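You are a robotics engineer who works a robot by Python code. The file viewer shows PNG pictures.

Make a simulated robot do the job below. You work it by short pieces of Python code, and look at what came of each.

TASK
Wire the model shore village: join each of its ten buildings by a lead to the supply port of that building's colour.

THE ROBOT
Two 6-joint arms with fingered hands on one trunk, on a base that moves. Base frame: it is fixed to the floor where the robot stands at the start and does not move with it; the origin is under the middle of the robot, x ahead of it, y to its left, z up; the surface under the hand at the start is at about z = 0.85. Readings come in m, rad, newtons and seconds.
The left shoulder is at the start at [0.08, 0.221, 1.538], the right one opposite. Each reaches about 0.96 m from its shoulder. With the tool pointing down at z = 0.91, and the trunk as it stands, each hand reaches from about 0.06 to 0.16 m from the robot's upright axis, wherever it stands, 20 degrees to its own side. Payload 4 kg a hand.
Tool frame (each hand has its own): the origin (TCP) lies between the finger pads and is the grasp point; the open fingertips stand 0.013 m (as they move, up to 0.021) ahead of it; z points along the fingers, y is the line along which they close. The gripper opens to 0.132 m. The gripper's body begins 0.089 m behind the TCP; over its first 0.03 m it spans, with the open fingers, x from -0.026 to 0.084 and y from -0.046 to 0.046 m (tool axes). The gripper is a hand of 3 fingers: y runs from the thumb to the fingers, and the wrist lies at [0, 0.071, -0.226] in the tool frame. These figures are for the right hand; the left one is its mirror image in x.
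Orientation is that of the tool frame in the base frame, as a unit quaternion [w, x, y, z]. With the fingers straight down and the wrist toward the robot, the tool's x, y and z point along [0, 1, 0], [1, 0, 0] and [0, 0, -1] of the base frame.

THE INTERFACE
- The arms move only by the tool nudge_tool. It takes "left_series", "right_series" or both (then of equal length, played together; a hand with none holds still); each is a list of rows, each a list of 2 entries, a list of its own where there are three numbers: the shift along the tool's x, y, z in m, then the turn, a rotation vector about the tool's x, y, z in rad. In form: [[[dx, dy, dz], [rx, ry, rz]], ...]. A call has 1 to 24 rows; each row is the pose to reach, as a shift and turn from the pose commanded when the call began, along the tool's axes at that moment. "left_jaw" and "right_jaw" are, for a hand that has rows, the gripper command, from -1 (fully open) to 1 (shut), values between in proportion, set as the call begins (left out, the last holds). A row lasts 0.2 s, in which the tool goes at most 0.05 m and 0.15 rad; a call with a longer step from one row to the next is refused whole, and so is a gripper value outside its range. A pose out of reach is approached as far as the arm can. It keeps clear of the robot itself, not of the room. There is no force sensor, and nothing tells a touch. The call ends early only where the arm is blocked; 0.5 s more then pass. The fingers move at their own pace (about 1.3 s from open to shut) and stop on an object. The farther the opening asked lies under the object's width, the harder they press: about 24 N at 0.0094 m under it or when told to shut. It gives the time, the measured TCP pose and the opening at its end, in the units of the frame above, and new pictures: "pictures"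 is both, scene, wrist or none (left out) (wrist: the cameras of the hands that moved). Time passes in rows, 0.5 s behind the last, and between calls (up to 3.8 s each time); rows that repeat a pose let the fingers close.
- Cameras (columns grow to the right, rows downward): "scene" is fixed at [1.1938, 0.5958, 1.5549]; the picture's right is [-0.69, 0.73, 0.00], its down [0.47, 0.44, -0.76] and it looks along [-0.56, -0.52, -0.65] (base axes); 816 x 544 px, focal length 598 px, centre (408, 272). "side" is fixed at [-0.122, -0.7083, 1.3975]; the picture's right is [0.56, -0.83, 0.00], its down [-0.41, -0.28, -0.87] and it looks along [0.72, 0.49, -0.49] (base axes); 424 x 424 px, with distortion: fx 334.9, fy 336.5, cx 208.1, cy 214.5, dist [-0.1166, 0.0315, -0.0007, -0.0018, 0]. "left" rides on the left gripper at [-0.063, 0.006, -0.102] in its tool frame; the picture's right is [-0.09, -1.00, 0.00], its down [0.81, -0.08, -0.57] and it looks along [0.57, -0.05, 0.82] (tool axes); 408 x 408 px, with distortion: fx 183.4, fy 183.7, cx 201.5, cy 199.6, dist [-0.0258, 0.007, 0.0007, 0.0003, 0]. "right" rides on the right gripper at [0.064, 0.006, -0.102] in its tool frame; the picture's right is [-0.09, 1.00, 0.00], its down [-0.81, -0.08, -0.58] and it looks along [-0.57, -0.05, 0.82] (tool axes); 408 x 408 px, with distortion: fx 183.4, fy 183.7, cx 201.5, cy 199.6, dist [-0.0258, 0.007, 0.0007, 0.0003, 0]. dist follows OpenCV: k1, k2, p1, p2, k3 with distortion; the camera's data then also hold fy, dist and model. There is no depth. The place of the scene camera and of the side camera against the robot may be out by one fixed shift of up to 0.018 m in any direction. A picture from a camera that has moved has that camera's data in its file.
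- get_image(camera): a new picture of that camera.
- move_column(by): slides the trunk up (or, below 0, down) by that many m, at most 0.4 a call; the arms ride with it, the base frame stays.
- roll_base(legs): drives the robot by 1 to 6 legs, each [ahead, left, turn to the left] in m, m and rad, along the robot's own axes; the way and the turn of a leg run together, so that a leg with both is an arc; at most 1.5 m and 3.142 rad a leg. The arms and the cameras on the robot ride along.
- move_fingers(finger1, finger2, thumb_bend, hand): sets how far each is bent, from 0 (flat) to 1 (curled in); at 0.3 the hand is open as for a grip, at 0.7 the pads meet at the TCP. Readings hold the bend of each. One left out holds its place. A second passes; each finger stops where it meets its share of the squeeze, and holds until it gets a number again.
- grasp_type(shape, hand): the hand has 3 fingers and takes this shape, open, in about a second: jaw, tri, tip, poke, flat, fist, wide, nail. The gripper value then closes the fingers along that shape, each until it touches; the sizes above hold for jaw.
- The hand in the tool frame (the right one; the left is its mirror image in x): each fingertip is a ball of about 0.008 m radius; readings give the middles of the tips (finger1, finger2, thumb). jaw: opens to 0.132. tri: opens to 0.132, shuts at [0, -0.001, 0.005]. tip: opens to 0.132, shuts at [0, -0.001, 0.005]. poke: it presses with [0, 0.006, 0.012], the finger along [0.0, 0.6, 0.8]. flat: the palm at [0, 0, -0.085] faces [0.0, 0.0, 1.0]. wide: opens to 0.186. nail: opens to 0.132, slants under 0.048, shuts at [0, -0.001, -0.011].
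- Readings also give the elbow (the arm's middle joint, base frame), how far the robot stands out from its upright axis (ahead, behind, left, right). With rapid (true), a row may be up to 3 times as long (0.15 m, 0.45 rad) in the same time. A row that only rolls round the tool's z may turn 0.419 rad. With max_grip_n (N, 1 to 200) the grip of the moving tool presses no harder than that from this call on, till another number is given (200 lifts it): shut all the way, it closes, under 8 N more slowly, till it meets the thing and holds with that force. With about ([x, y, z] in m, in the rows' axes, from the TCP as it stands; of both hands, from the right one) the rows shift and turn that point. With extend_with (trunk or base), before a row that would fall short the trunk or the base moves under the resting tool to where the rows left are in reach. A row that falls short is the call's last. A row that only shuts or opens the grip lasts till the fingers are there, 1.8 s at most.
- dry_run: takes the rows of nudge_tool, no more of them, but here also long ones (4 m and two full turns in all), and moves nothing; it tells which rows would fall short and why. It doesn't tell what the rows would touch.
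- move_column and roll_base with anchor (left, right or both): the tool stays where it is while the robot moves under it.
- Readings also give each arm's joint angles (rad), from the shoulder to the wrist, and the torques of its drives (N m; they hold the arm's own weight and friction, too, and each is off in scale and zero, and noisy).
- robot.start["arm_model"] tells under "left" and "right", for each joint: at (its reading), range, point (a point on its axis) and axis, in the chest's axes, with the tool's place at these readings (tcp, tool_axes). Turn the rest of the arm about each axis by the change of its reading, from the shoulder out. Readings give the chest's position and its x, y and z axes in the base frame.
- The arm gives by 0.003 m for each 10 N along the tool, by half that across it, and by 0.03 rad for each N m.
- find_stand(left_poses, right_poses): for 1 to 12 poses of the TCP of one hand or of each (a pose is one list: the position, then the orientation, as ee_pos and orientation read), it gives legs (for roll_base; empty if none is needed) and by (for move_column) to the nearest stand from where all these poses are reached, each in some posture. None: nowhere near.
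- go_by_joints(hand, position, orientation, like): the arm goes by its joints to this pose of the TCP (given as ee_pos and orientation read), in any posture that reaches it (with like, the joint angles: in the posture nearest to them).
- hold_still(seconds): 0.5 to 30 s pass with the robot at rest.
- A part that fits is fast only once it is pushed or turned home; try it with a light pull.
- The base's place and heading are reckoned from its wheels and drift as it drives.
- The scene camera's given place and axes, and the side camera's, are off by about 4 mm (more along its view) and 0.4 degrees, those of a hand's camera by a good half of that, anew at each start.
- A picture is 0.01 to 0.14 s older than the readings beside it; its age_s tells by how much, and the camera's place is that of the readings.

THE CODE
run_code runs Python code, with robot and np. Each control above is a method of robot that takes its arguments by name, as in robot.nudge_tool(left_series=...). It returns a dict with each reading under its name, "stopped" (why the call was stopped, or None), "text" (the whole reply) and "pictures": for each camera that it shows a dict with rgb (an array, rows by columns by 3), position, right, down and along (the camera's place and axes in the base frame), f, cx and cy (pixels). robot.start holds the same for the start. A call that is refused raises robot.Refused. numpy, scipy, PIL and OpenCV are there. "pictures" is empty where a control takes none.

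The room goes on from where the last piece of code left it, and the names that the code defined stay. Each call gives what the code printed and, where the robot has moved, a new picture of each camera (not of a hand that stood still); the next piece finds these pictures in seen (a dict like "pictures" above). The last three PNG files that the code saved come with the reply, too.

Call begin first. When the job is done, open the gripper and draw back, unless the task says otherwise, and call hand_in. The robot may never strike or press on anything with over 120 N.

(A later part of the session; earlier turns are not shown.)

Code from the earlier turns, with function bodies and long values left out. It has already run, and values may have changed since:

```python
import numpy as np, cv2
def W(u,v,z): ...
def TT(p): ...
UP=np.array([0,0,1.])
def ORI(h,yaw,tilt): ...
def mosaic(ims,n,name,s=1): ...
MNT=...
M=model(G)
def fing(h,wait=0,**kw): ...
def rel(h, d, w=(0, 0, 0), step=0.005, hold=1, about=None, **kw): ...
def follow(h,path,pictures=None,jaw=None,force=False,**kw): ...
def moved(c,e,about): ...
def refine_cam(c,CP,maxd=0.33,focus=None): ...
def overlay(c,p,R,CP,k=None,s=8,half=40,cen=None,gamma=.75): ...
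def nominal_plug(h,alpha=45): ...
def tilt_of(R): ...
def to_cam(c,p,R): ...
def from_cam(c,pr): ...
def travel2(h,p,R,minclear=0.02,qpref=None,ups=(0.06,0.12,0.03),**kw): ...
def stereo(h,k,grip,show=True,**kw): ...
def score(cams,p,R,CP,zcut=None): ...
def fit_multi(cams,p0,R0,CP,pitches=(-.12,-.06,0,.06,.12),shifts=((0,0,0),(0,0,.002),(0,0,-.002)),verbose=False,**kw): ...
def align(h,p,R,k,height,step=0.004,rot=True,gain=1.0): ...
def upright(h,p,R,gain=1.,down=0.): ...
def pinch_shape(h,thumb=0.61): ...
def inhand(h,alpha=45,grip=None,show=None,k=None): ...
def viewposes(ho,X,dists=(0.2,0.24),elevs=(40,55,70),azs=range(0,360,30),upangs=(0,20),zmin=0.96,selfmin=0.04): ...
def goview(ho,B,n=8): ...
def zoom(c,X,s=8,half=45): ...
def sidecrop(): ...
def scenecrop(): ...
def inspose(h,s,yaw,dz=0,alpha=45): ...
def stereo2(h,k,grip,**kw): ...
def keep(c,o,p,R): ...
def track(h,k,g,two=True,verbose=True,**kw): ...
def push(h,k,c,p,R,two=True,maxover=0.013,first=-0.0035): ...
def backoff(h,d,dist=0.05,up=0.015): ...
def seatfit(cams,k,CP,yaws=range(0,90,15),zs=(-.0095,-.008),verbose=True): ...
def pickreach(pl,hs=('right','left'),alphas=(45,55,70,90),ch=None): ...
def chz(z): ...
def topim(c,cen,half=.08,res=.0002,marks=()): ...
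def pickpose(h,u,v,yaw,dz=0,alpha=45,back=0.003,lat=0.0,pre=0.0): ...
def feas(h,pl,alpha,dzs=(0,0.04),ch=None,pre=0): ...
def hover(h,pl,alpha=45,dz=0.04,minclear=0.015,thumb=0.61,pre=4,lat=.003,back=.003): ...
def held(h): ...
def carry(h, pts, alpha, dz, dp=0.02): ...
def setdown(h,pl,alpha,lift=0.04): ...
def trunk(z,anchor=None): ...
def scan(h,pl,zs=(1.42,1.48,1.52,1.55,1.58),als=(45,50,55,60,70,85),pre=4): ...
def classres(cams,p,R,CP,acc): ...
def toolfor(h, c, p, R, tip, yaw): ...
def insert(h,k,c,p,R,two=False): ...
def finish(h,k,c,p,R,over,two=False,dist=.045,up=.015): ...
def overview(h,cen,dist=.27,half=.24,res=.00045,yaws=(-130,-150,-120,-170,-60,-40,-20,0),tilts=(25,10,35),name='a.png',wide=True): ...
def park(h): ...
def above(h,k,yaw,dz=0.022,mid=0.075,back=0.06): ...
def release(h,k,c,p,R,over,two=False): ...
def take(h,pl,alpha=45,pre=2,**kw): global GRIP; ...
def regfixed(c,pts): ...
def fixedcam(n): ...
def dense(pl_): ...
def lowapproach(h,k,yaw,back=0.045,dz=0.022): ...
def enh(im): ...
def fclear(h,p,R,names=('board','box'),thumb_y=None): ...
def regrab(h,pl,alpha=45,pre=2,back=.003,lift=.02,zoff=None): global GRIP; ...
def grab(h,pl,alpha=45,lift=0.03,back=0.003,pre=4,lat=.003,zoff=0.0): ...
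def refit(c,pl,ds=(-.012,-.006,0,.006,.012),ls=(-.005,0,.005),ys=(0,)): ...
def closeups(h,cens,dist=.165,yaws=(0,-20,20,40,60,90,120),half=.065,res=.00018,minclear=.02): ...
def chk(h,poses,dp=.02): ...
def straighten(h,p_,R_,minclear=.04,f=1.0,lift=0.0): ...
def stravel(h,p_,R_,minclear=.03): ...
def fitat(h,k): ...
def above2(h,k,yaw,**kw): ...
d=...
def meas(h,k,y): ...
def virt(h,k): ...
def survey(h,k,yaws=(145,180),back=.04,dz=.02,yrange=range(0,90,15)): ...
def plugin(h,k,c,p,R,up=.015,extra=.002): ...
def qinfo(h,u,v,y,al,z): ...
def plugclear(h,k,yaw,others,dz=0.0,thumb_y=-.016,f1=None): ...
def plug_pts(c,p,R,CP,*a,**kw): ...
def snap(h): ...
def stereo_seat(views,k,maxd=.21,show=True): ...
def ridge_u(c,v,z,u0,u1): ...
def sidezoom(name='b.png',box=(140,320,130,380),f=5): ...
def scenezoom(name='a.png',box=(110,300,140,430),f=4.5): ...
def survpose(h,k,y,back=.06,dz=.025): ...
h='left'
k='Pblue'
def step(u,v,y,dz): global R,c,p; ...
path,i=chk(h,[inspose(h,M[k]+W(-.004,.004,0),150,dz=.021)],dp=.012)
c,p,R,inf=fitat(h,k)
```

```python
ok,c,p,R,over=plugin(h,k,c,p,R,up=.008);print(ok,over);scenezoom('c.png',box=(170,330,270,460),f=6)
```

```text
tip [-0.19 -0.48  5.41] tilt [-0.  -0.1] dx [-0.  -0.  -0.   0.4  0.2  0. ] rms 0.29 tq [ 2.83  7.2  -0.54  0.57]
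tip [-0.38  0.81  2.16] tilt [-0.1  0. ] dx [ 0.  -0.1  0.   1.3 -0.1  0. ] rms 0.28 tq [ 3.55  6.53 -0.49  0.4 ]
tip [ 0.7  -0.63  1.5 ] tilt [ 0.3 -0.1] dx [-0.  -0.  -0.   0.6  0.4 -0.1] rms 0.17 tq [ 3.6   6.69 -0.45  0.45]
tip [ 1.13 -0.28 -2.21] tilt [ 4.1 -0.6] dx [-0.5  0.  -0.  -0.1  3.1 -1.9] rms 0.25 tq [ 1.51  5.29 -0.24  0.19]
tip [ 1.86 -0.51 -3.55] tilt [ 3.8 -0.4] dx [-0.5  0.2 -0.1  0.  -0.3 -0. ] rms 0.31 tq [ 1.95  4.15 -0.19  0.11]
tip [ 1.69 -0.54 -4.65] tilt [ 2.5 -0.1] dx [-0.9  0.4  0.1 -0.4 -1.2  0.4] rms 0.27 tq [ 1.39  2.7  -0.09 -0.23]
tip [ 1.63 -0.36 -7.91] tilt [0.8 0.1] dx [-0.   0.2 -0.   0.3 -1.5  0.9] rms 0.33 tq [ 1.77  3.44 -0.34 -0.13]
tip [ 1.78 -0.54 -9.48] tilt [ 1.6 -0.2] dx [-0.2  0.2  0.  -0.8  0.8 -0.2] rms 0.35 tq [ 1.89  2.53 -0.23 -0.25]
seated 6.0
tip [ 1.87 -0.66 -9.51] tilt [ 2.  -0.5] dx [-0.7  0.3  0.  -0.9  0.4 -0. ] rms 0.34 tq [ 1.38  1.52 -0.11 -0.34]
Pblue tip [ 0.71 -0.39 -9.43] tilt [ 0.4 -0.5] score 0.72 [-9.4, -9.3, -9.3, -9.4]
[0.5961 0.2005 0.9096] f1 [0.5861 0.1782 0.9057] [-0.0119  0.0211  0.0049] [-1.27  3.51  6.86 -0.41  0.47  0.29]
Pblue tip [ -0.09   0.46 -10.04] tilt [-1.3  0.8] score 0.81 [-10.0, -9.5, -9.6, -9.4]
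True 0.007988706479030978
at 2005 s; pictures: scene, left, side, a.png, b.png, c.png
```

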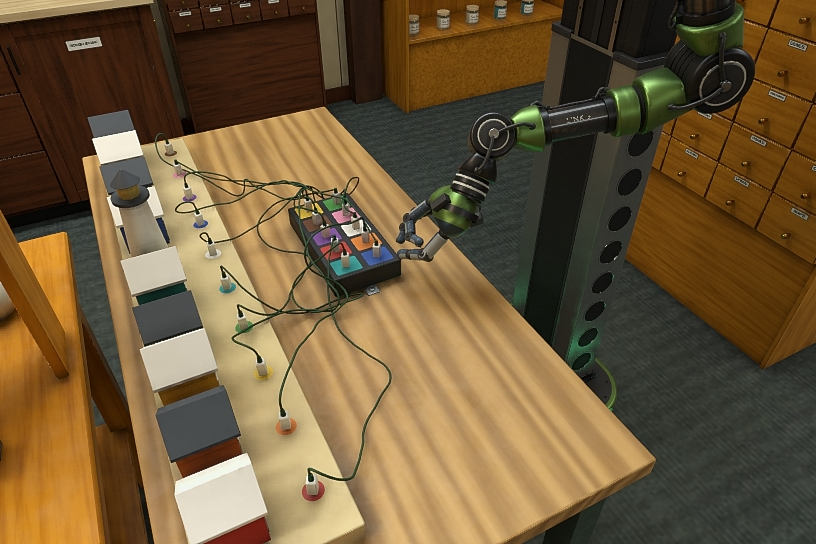

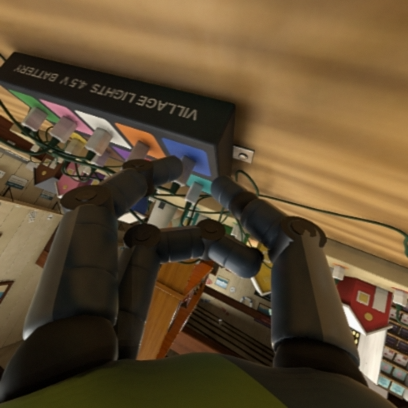

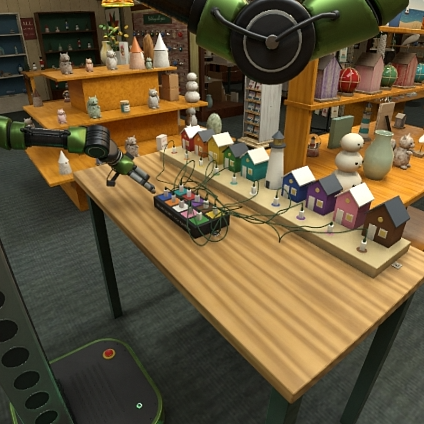

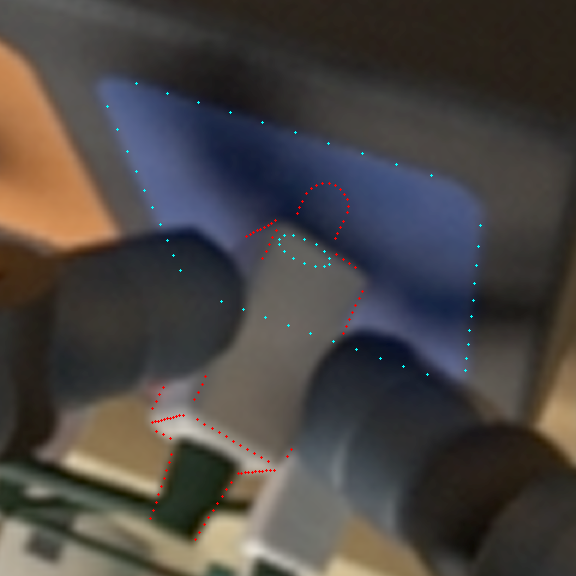

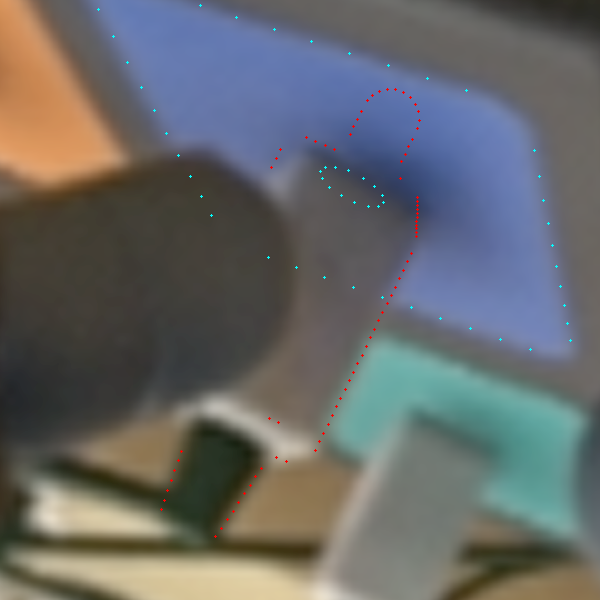

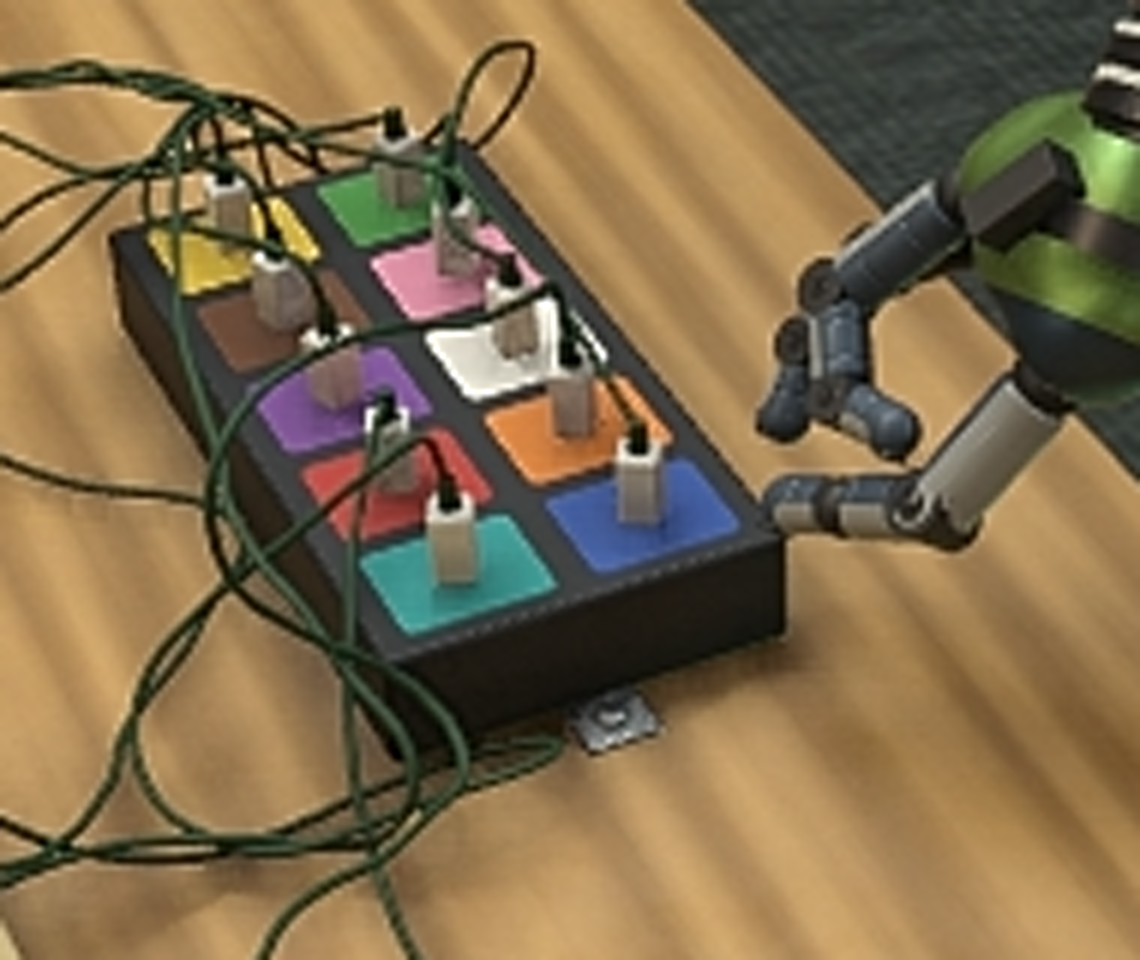

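```python
rel(h,-d*.02+UP*.02,step=.01);fing(h,finger1=.5,thumb_bend=.5)
V=[]
for kk,y,bk,dz in (('Pblue',150,.07,.035),('Pblue',175,.07,.035),('Porange',180,.07,.035),('Porange',150,.07,.035),('Pwhite',130,.07,.04),('Pwhite',155,.07,.04),('Pwhite',180,.075,.045),('Ppink',150,.07,.06),('Ppink',130,.07,.055)):
    P=survpose(h,kk,y,back=bk,dz=dz);path,i=chk(h,[P])
    if i['margin']>.05 and i['clear'][0]>.015 and i['self']>.02: follow(h,path+[path[-1]],force=True);V.append(snap(h))
    else: print('skip',kk,y,i)
ims=[]
for kk in('Pblue','Porange','Pwhite','Ppink','Pgreen'): ims+=(stereo_seat(V,kk)*4)[:4]
mosaic(ims,4,'a.png')
```

```text
Pblue    views 7 tip [ 0.8  -0.14 -9.54] tilt [ 0.6 -0.1] score 0.69 [-9.5, -9.6, -9.6, -9.6]
Porange  views 7 tip [ 1.25 -0.04 -9.42] tilt [0.6 0.6] score 0.76 [-9.4, -9.4, -9.4, -9.4]
Pwhite   views 6 tip [ 0.94  0.06 -9.55] tilt [0.8 0.3] score 0.78 [-9.5, -9.5, -9.5, -9.6]
Ppink    views 4 tip [ 1.57  0.02 -8.64] tilt [3.9 1.4] score 0.76 [-8.6, -8.7, -8.7, -8.4]
numpy/_core/fromnumeric.py:3860: RuntimeWarning: Mean of empty slice.
  return _methods._mean(a, axis=axis, dtype=dtype,
numpy/_core/_methods.py:144: RuntimeWarning: invalid value encountered in scalar divide
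  ret = ret.dtype.type(ret / rcount)
Pgreen   views 0 tip [ 0.   0.  -9.5] tilt [0. 0.] score 0.00 [-9.5, -8.0, -9.5, -8.0]
at 2021 s; pictures: scene, left, side, a.png
```

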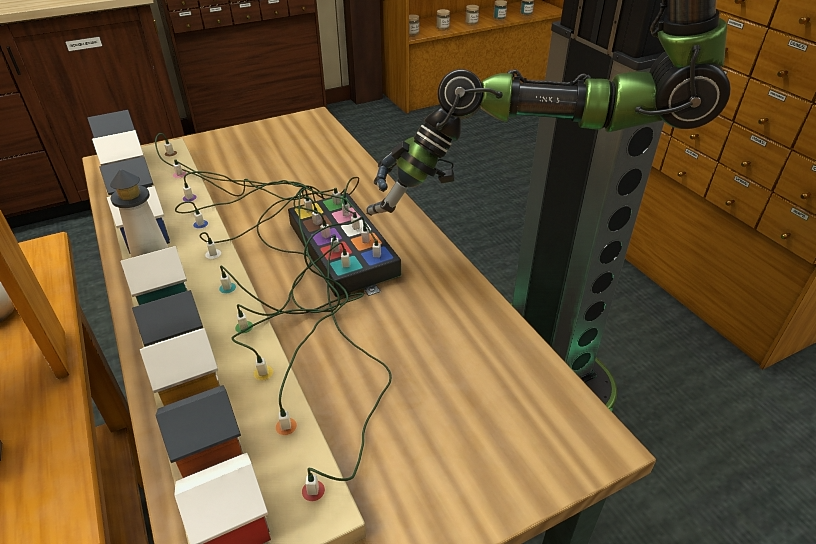

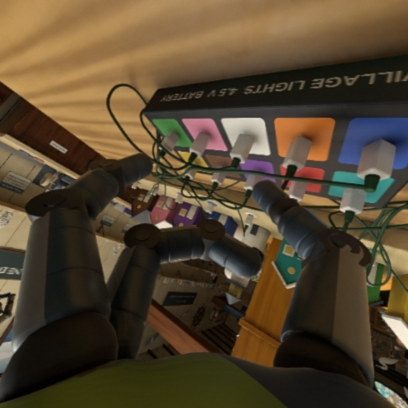

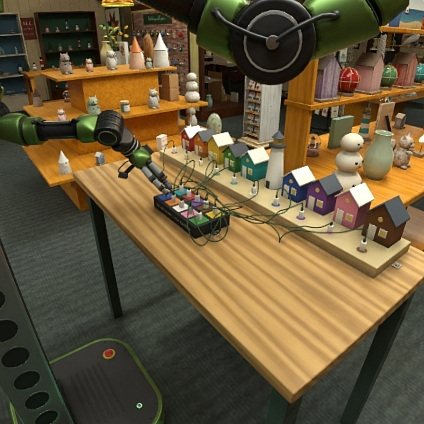

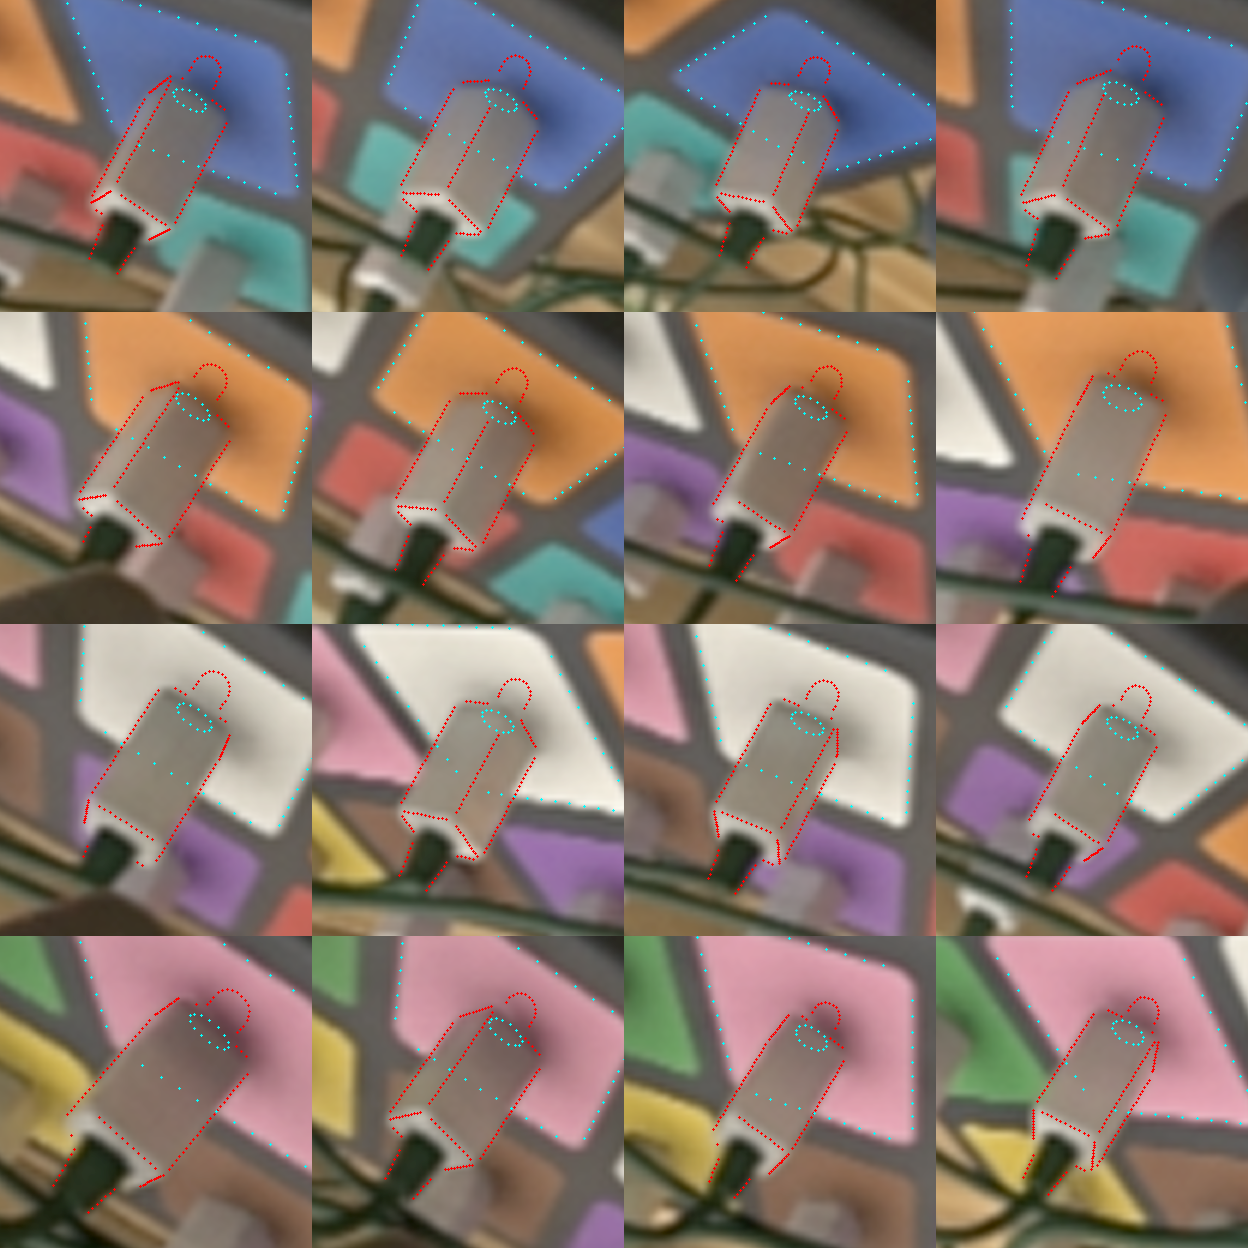

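```python
V2=[]
for kk,y,bk,dz in (('Ppink',150,.05,.10),('Pgreen',160,.06,.09),('Pgreen',180,.06,.09),('Pgreen',140,.06,.09),('Pwhite',160,.05,.10),('Pwhite',180,.05,.095),('Pblue',160,.05,.09),('Pblue',130,.05,.07)):
    P=survpose(h,kk,y,back=bk,dz=dz);path,i=chk(h,[P])
    if i['margin']>.05 and i['clear'][0]>.015 and i['self']>.02: follow(h,path+[path[-1]],force=True);V2.append(snap(h))
    else: print('skip',kk,y,i)
ims=[]
for kk in('Pgreen','Pyellow','Pbrown','Ppurple','Pred','Pteal'): ims+=(stereo_seat(V2+(V if kk in('Pred','Pteal') else []),kk,maxd=.23)*4)[:4]
mosaic(ims[:12],4,'a.png');mosaic(ims[12:],4,'b.png')
```

```text
skip Pgreen 180 {'margin': -0.016, 'jump': 0.089, 'err': 0.0, 'q': array([-1.1324,  0.053 ,  0.    ,  1.6564, -0.6449, -2.0235,  0.0686]), 'clear': (0.0867, 'box', 2), 'self': 0.214}
Pgreen   views 3 tip [ 1.22  0.18 -9.04] tilt [ 1.7 -0.5] score 0.56 [-9.0, -9.1, -9.1, -9.1]
Pyellow  views 0 tip [ 0.   0.  -9.5] tilt [0. 0.] score 0.00 [-9.5, -8.0, -9.5, -8.0]
Pbrown   views 0 tip [ 0.   0.  -9.5] tilt [0. 0.] score 0.00 [-9.5, -8.0, -9.5, -8.0]
Ppurple  views 0 tip [ 0.   0.  -9.5] tilt [0. 0.] score 0.00 [-9.5, -8.0, -9.5, -8.0]
Pred     views 2 tip [ 5.34 -0.67 -9.27] tilt [ 7.  -0.6] score 0.71 [-9.3, -9.3, -9.4, -9.5]
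Pteal    views 2 tip [ 0.66 -0.07 -8.75] tilt [3.9 0.8] score 0.72 [-8.7, -8.6, -8.6, -9.7]
Traceback (most recent call last):
  File "code272", line 8, in <module>
    mosaic(ims[:12],4,'a.png');mosaic(ims[12:],4,'b.png')
                               ~~~~~~^^^^^^^^^^^^^^^^^^^^
  File "code9", line 20, in mosaic
    Image.fromarray(np.vstack([np.hstack(ims[i:i+n]) for i in range(0,len(ims),n)])).save(name)
                    ~~~~~~~~~^^^^^^^^^^^^^^^^^^^^^^^^^^^^^^^^^^^^^^^^^^^^^^^^^^^^^^
ValueError: need at least one array to concatenate
at 2032 s; pictures: scene, left, side, a.png
```

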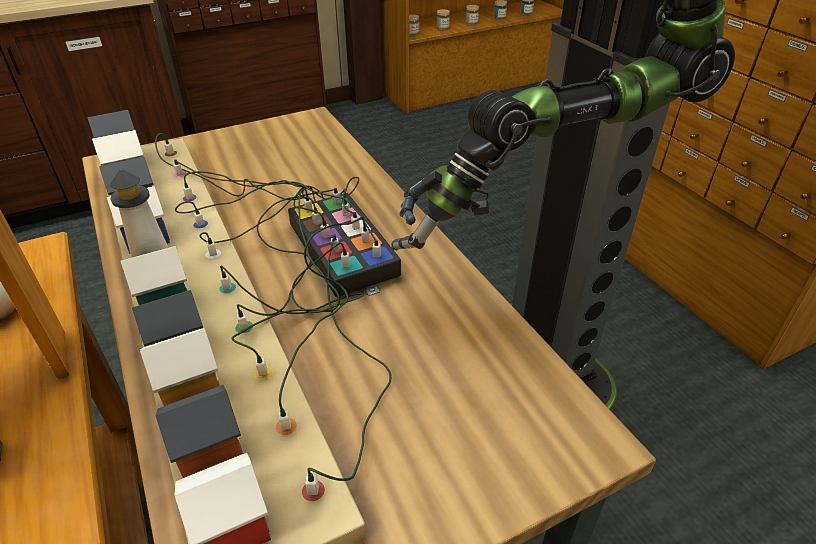

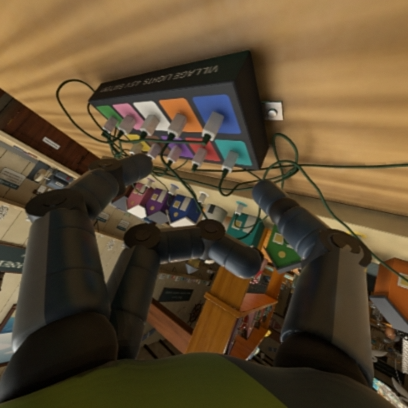

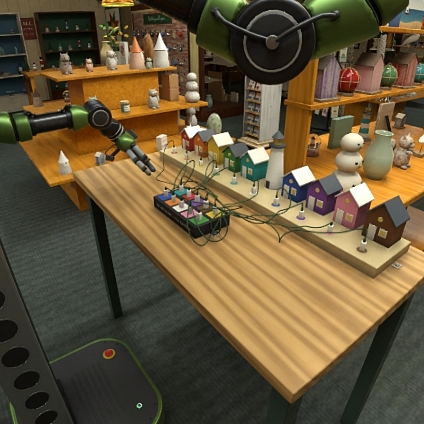

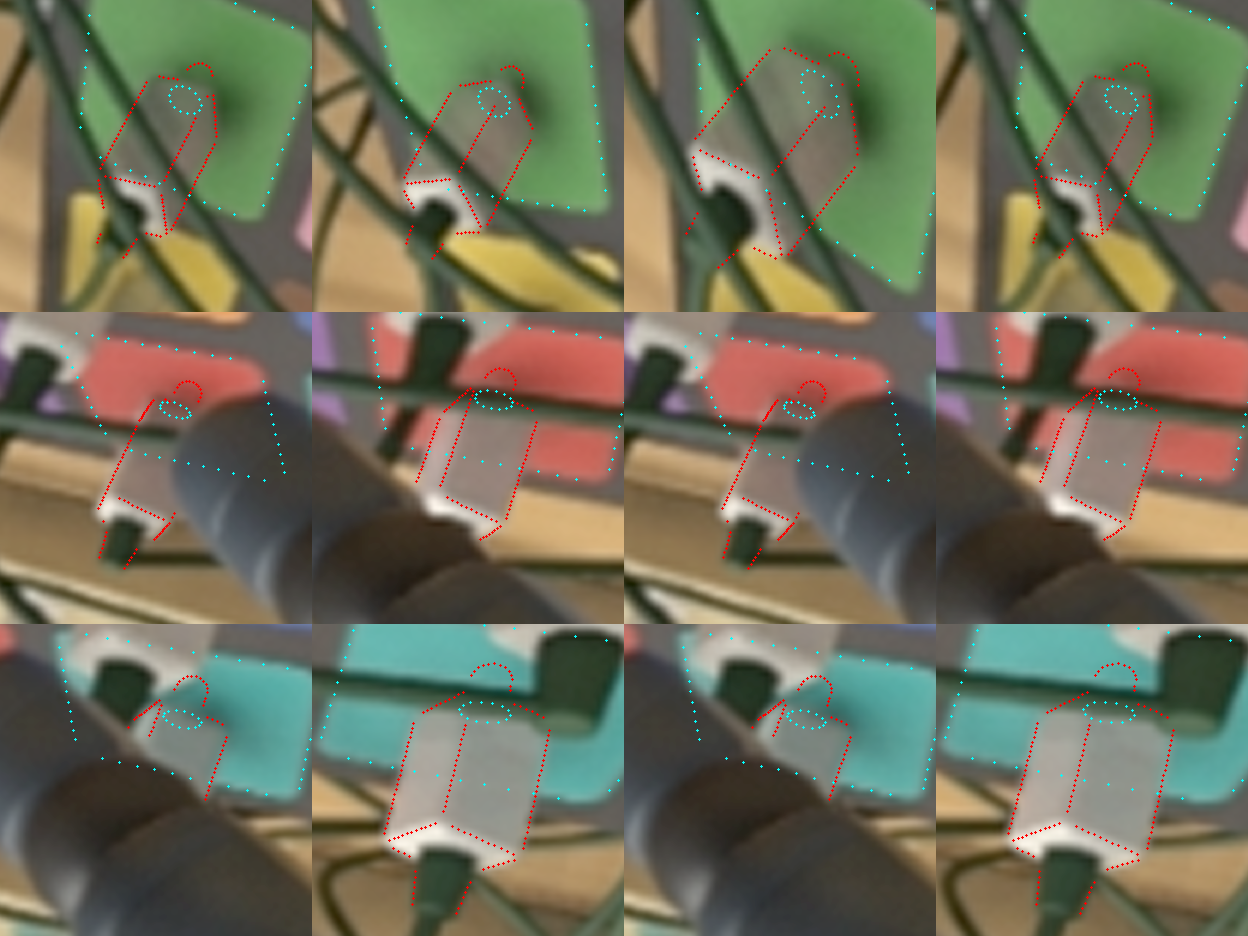

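```python
rel(h,UP*.05,step=.025);fing(h,finger1=.42,thumb_bend=.42)
def campose(h,tgt,az,el,dist):
    # camera looks along azimuth az (table frame), el degrees below the horizon; camera on the upper side of the hand
    best=None
    for y in np.arange(az-70,az+71,2.):
        for t in np.arange(-30,70,2.):
            R=ORI(h,y,t);a=TT(R@MNT[h][1][:,2]);e=np.degrees(np.arcsin(-a[2]));z=np.degrees(np.arctan2(a[1],a[0]))
            err=abs(e-el)+abs((z-az+180)%360-180)
            if best is None or err<best[0]: best=(err,y,t)
    return best
print(campose(h,None,0,45,.22))
for y,t in((0,33),(0,0),(20,0),(-20,0),(0,-10),(0,10)):
    R=ORI(h,y,t);print(y,t,TT(R@MNT[h][1][:,2]).round(2),TT(R[:,2]).round(2),TT(R[:,1]).round(2))
```

```text
(np.float64(12.229347157852622), np.float64(6.0), np.float64(68.0))
0 33 [-0.03 -0.05 -1.  ] [ 0.54  0.   -0.84] [-0.  1.  0.]
0 0 [-0.57 -0.05 -0.82] [ 0.  0. -1.] [-0.  1.  0.]
20 0 [-0.52 -0.25 -0.82] [ 0.  0. -1.] [-0.34  0.94  0.  ]
-20 0 [-0.56  0.15 -0.82] [ 0.  0. -1.] [0.34 0.94 0.  ]
0 -10 [-0.71 -0.05 -0.71] [-0.17 -0.   -0.98] [0. 1. 0.]
0 10 [-0.42 -0.05 -0.91] [ 0.17  0.   -0.98] [0. 1. 0.]
at 2033 s; pictures: scene, left, side
```

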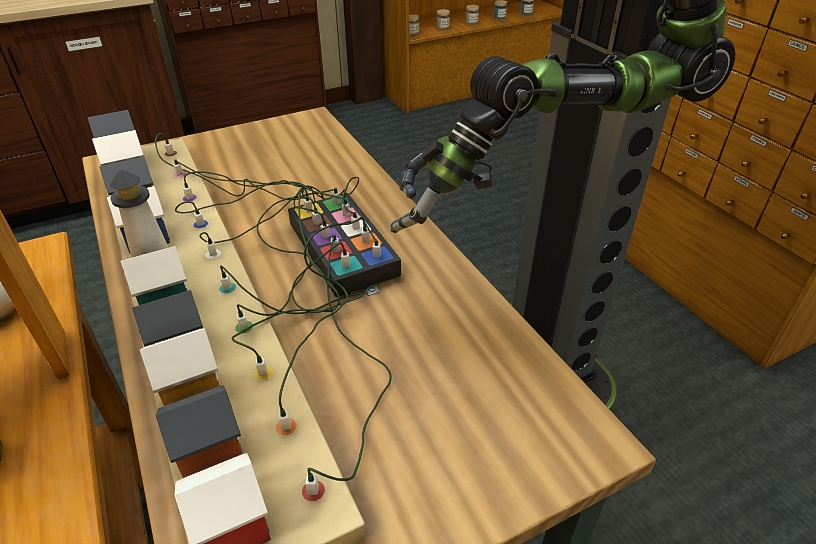

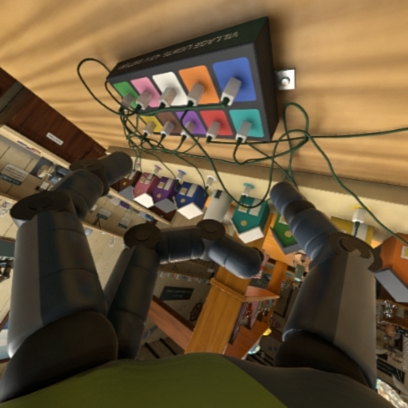

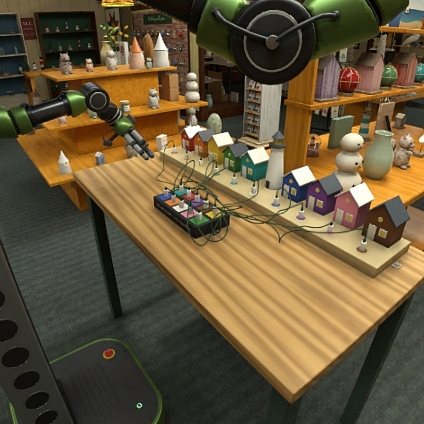

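```python
V3=[]
for kk,y,bk,dz in (('Pteal',130,.025,.125),('Pteal',160,.025,.125),('Pteal',185,.025,.125),('Pred',180,.025,.125),('Pred',150,.025,.125),('Ppurple',140,.02,.12),('Ppurple',175,.02,.12),('Pbrown',175,.02,.115),('Pbrown',145,.02,.115),('Pyellow',145,.02,.11),('Pyellow',165,.02,.11),('Pyellow',185,.02,.11)):
    P=survpose(h,kk,y,back=bk,dz=dz);path,i=chk(h,[P])
    if i['margin']>.04 and i['clear'][0]>.05 and i['self']>.02: follow(h,path+[path[-1]],force=True);V3.append(snap(h))
    else: print('skip',kk,y,i['margin'])
ims=[]
for kk in('Pgreen','Pyellow','Pbrown','Ppurple','Pred','Pteal'):
    o=stereo_seat(V3,kk,maxd=.225);ims+=(o[::max(1,len(o)//4)]*4)[:4]
mosaic(ims[:12],4,'a.png');mosaic(ims[8:][-12:],4,'b.png')
```

```text
skip Pyellow 185 0.038
Pgreen   views 0 tip [ 0.   0.  -9.5] tilt [0. 0.] score 0.00 [-9.5, -8.0, -9.5, -8.0]
Pyellow  views 4 tip [ 0.54  0.27 -9.5 ] tilt [ 1.2 -0. ] score 0.69 [-9.5, -9.5, -9.5, -9.4]
Pbrown   views 5 tip [ 0.74  0.17 -9.47] tilt [ 0.7 -0.3] score 0.80 [-9.5, -9.6, -9.7, -9.7]
Ppurple  views 6 tip [ 0.88  0.31 -9.23] tilt [0.3 1.3] score 0.69 [-9.2, -9.2, -9.3, -9.2]
Pred     views 5 tip [ 0.41  0.07 -9.17] tilt [0.5 0.5] score 0.76 [-9.2, -9.1, -9.2, -9.2]
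Pteal    views 4 tip [ 0.52 -0.18 -9.17] tilt [1.  0.2] score 0.72 [-9.2, -9.2, -9.2, -9.2]
at 2050 s; pictures: scene, left, side, a.png, b.png
```

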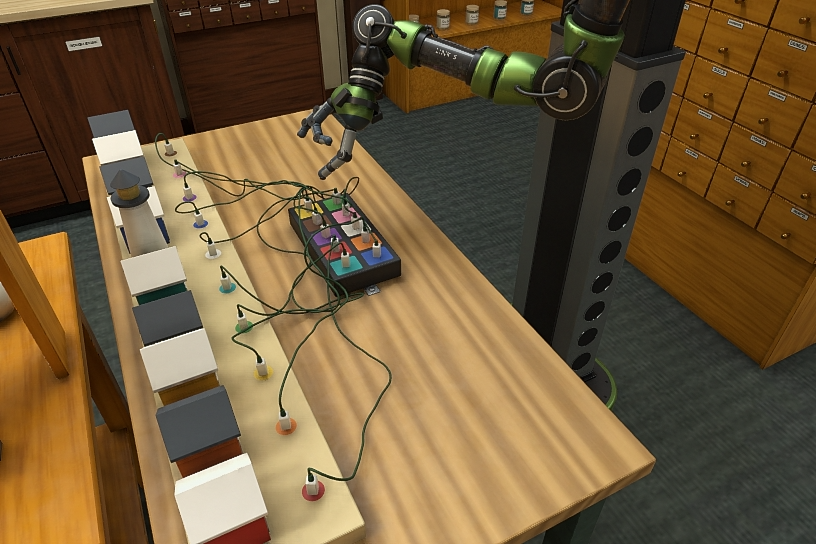

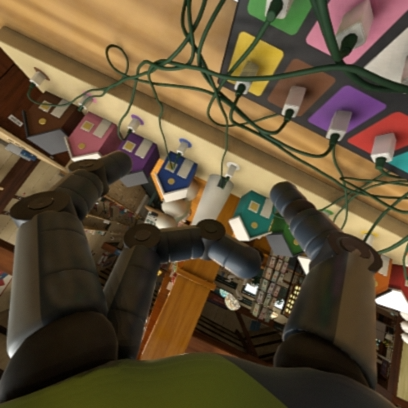

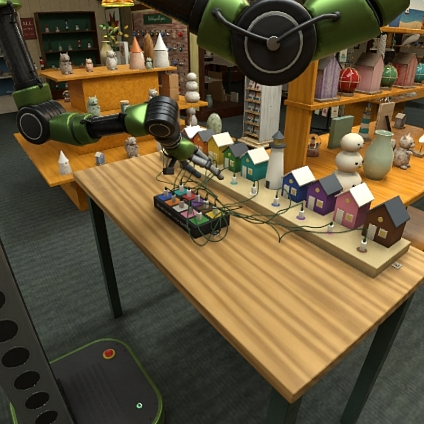

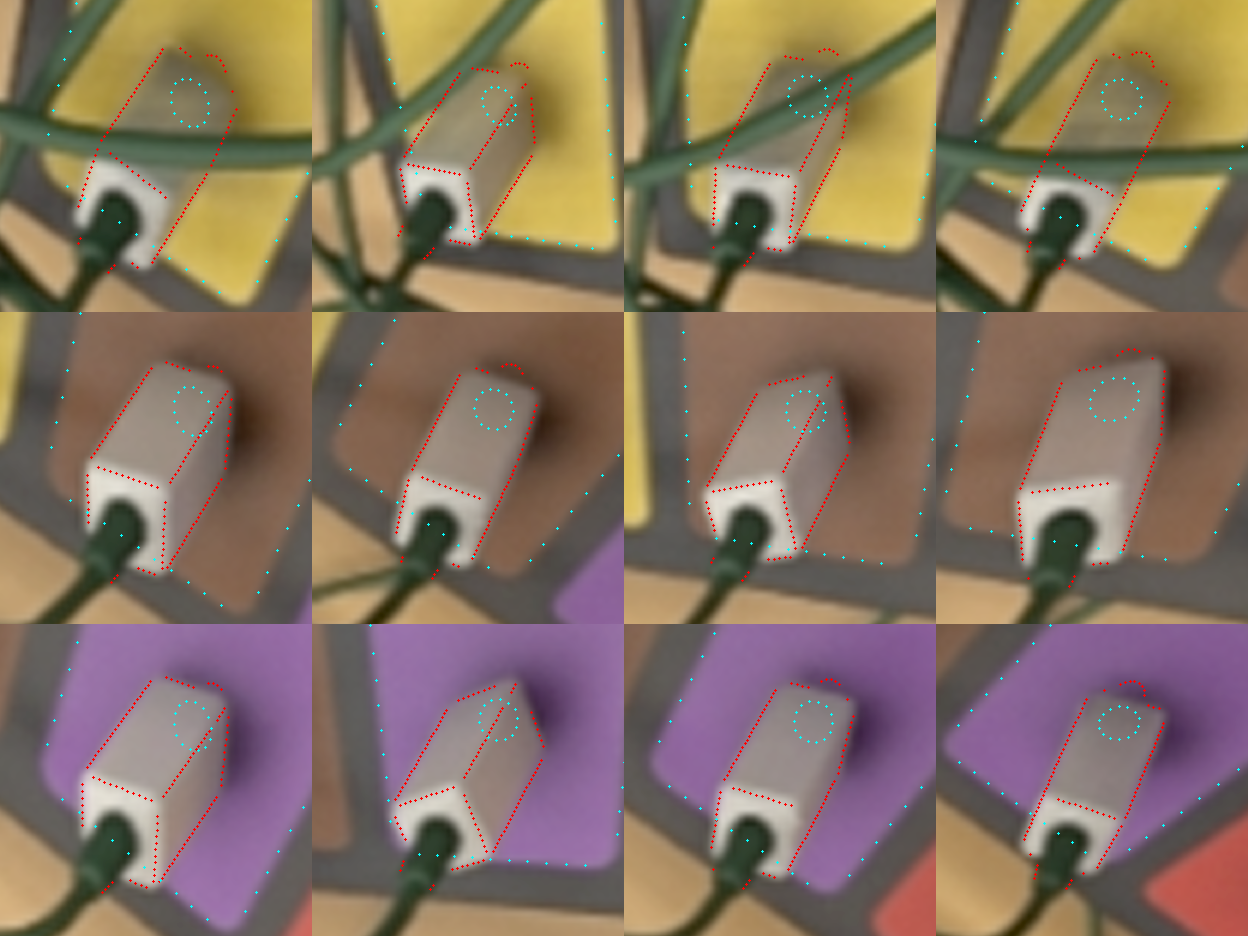

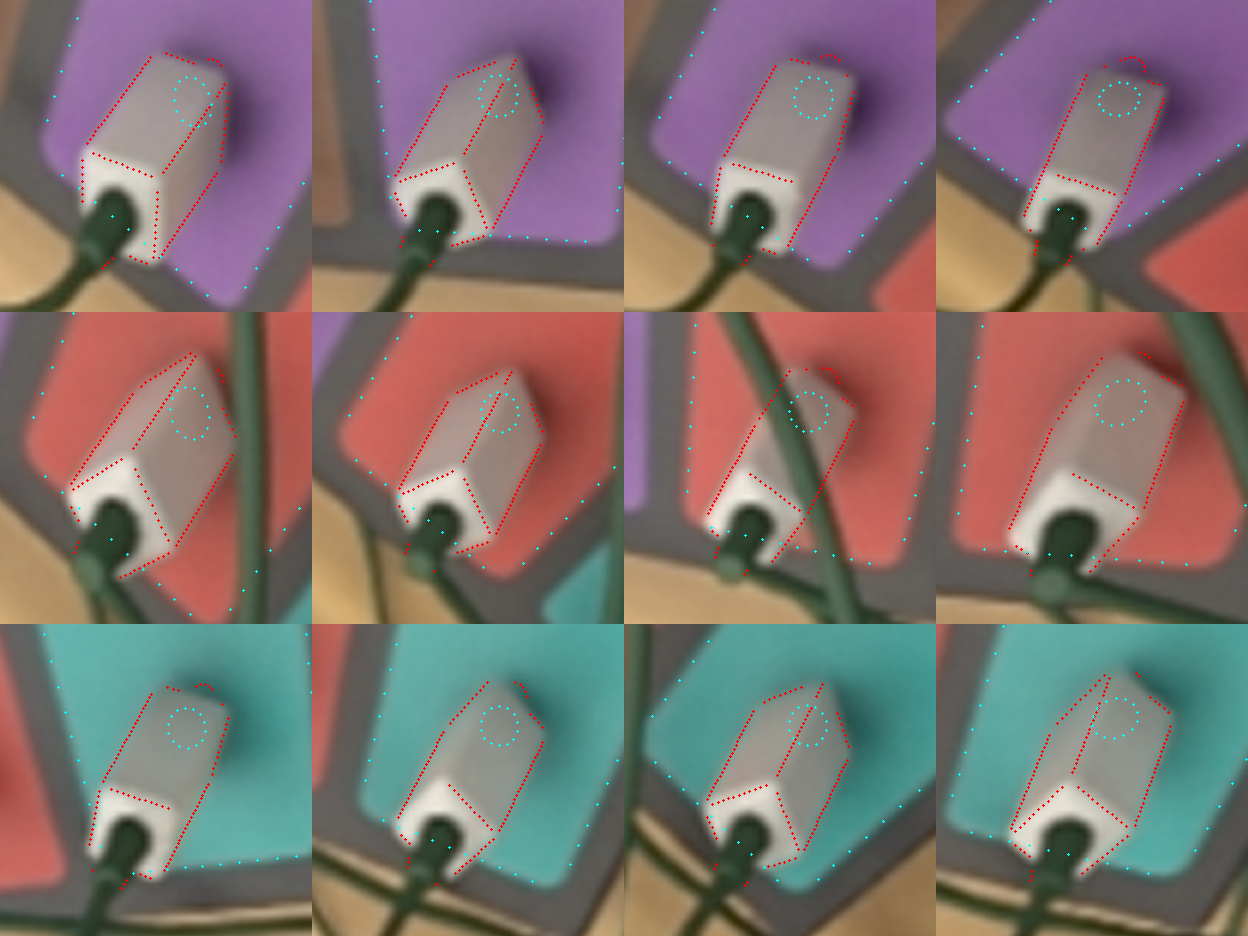

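```python
trunk(1.52,'left') if False else None
rel(h,UP*.03,step=.02)
V4=[]
seq=[(kk,y) for j,kk in enumerate(('Bpurple','Bblue','Bwhite','Bteal','Bgreen','Byellow','Borange','Bred')) for y in ((150,175,200) if j%2==0 else (200,175,150))]
for kk,y in seq:
    P=survpose(h,kk,y,back=.045,dz=.115);path,i=chk(h,[P])
    if i['margin']>.04 and i['clear'][0]>.025 and i['self']>.02 and i['err']<2e-3: follow(h,path+[path[-1]],force=True);V4.append(snap(h))
    else: print('skip',kk,y,i['margin'],i['clear'],i['err'])
ims=[]
for kk in('Bpurple','Bblue','Bwhite','Bteal','Bgreen','Byellow','Borange','Bred'):
    o=stereo_seat(V4,kk,maxd=.235);ims+=(o[::max(1,len(o)//4)]*4)[:4]
mosaic(ims[:16],4,'a.png');mosaic(ims[-16:],4,'b.png')
```

```text
skip Bpurple 175 0.324 (0.0686, 'houses', 2) 0.0395
skip Bpurple 200 0.243 (0.0528, 'houses', 0) 0.1308
skip Bblue 200 0.145 (0.0537, 'houses', 0) 0.0584
Bpurple  views 1 tip [ 0.4   0.18 -8.95] tilt [ 2.3 -0.1] score 0.75 [-8.9, -8.9, -9.2, -9.0]
Bblue    views 3 tip [ -0.04   0.05 -10.02] tilt [0.2 0.2] score 0.69 [-10.0, -10.0, -10.1, -10.1]
Bwhite   views 4 tip [ 0.41  0.16 -9.92] tilt [1.1 0.2] score 0.67 [-9.9, -10.0, -9.9, -10.0]
Bteal    views 4 tip [  0.01  -0.02 -10.19] tilt [-0.9  0.3] score 0.65 [-10.2, -10.2, -10.1, -10.2]
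Bgreen   views 4 tip [-0.05 -0.03 -9.66] tilt [-0.1 -0.5] score 0.70 [-9.7, -9.8, -9.8, -10.0]
Byellow  views 4 tip [ 0.17  0.04 -9.88] tilt [-1.1  0.7] score 0.61 [-9.9, -9.9, -9.9, -9.9]
Borange  views 4 tip [ 0.14  0.07 -9.97] tilt [0.4 1. ] score 0.66 [-10.0, -9.8, -10.0, -9.8]
Bred     views 4 tip [ -0.06   0.01 -10.01] tilt [-0.2  0.5] score 0.72 [-10.0, -10.0, -10.0, -10.0]
at 2090 s; pictures: scene, left, side, a.png, b.png
```

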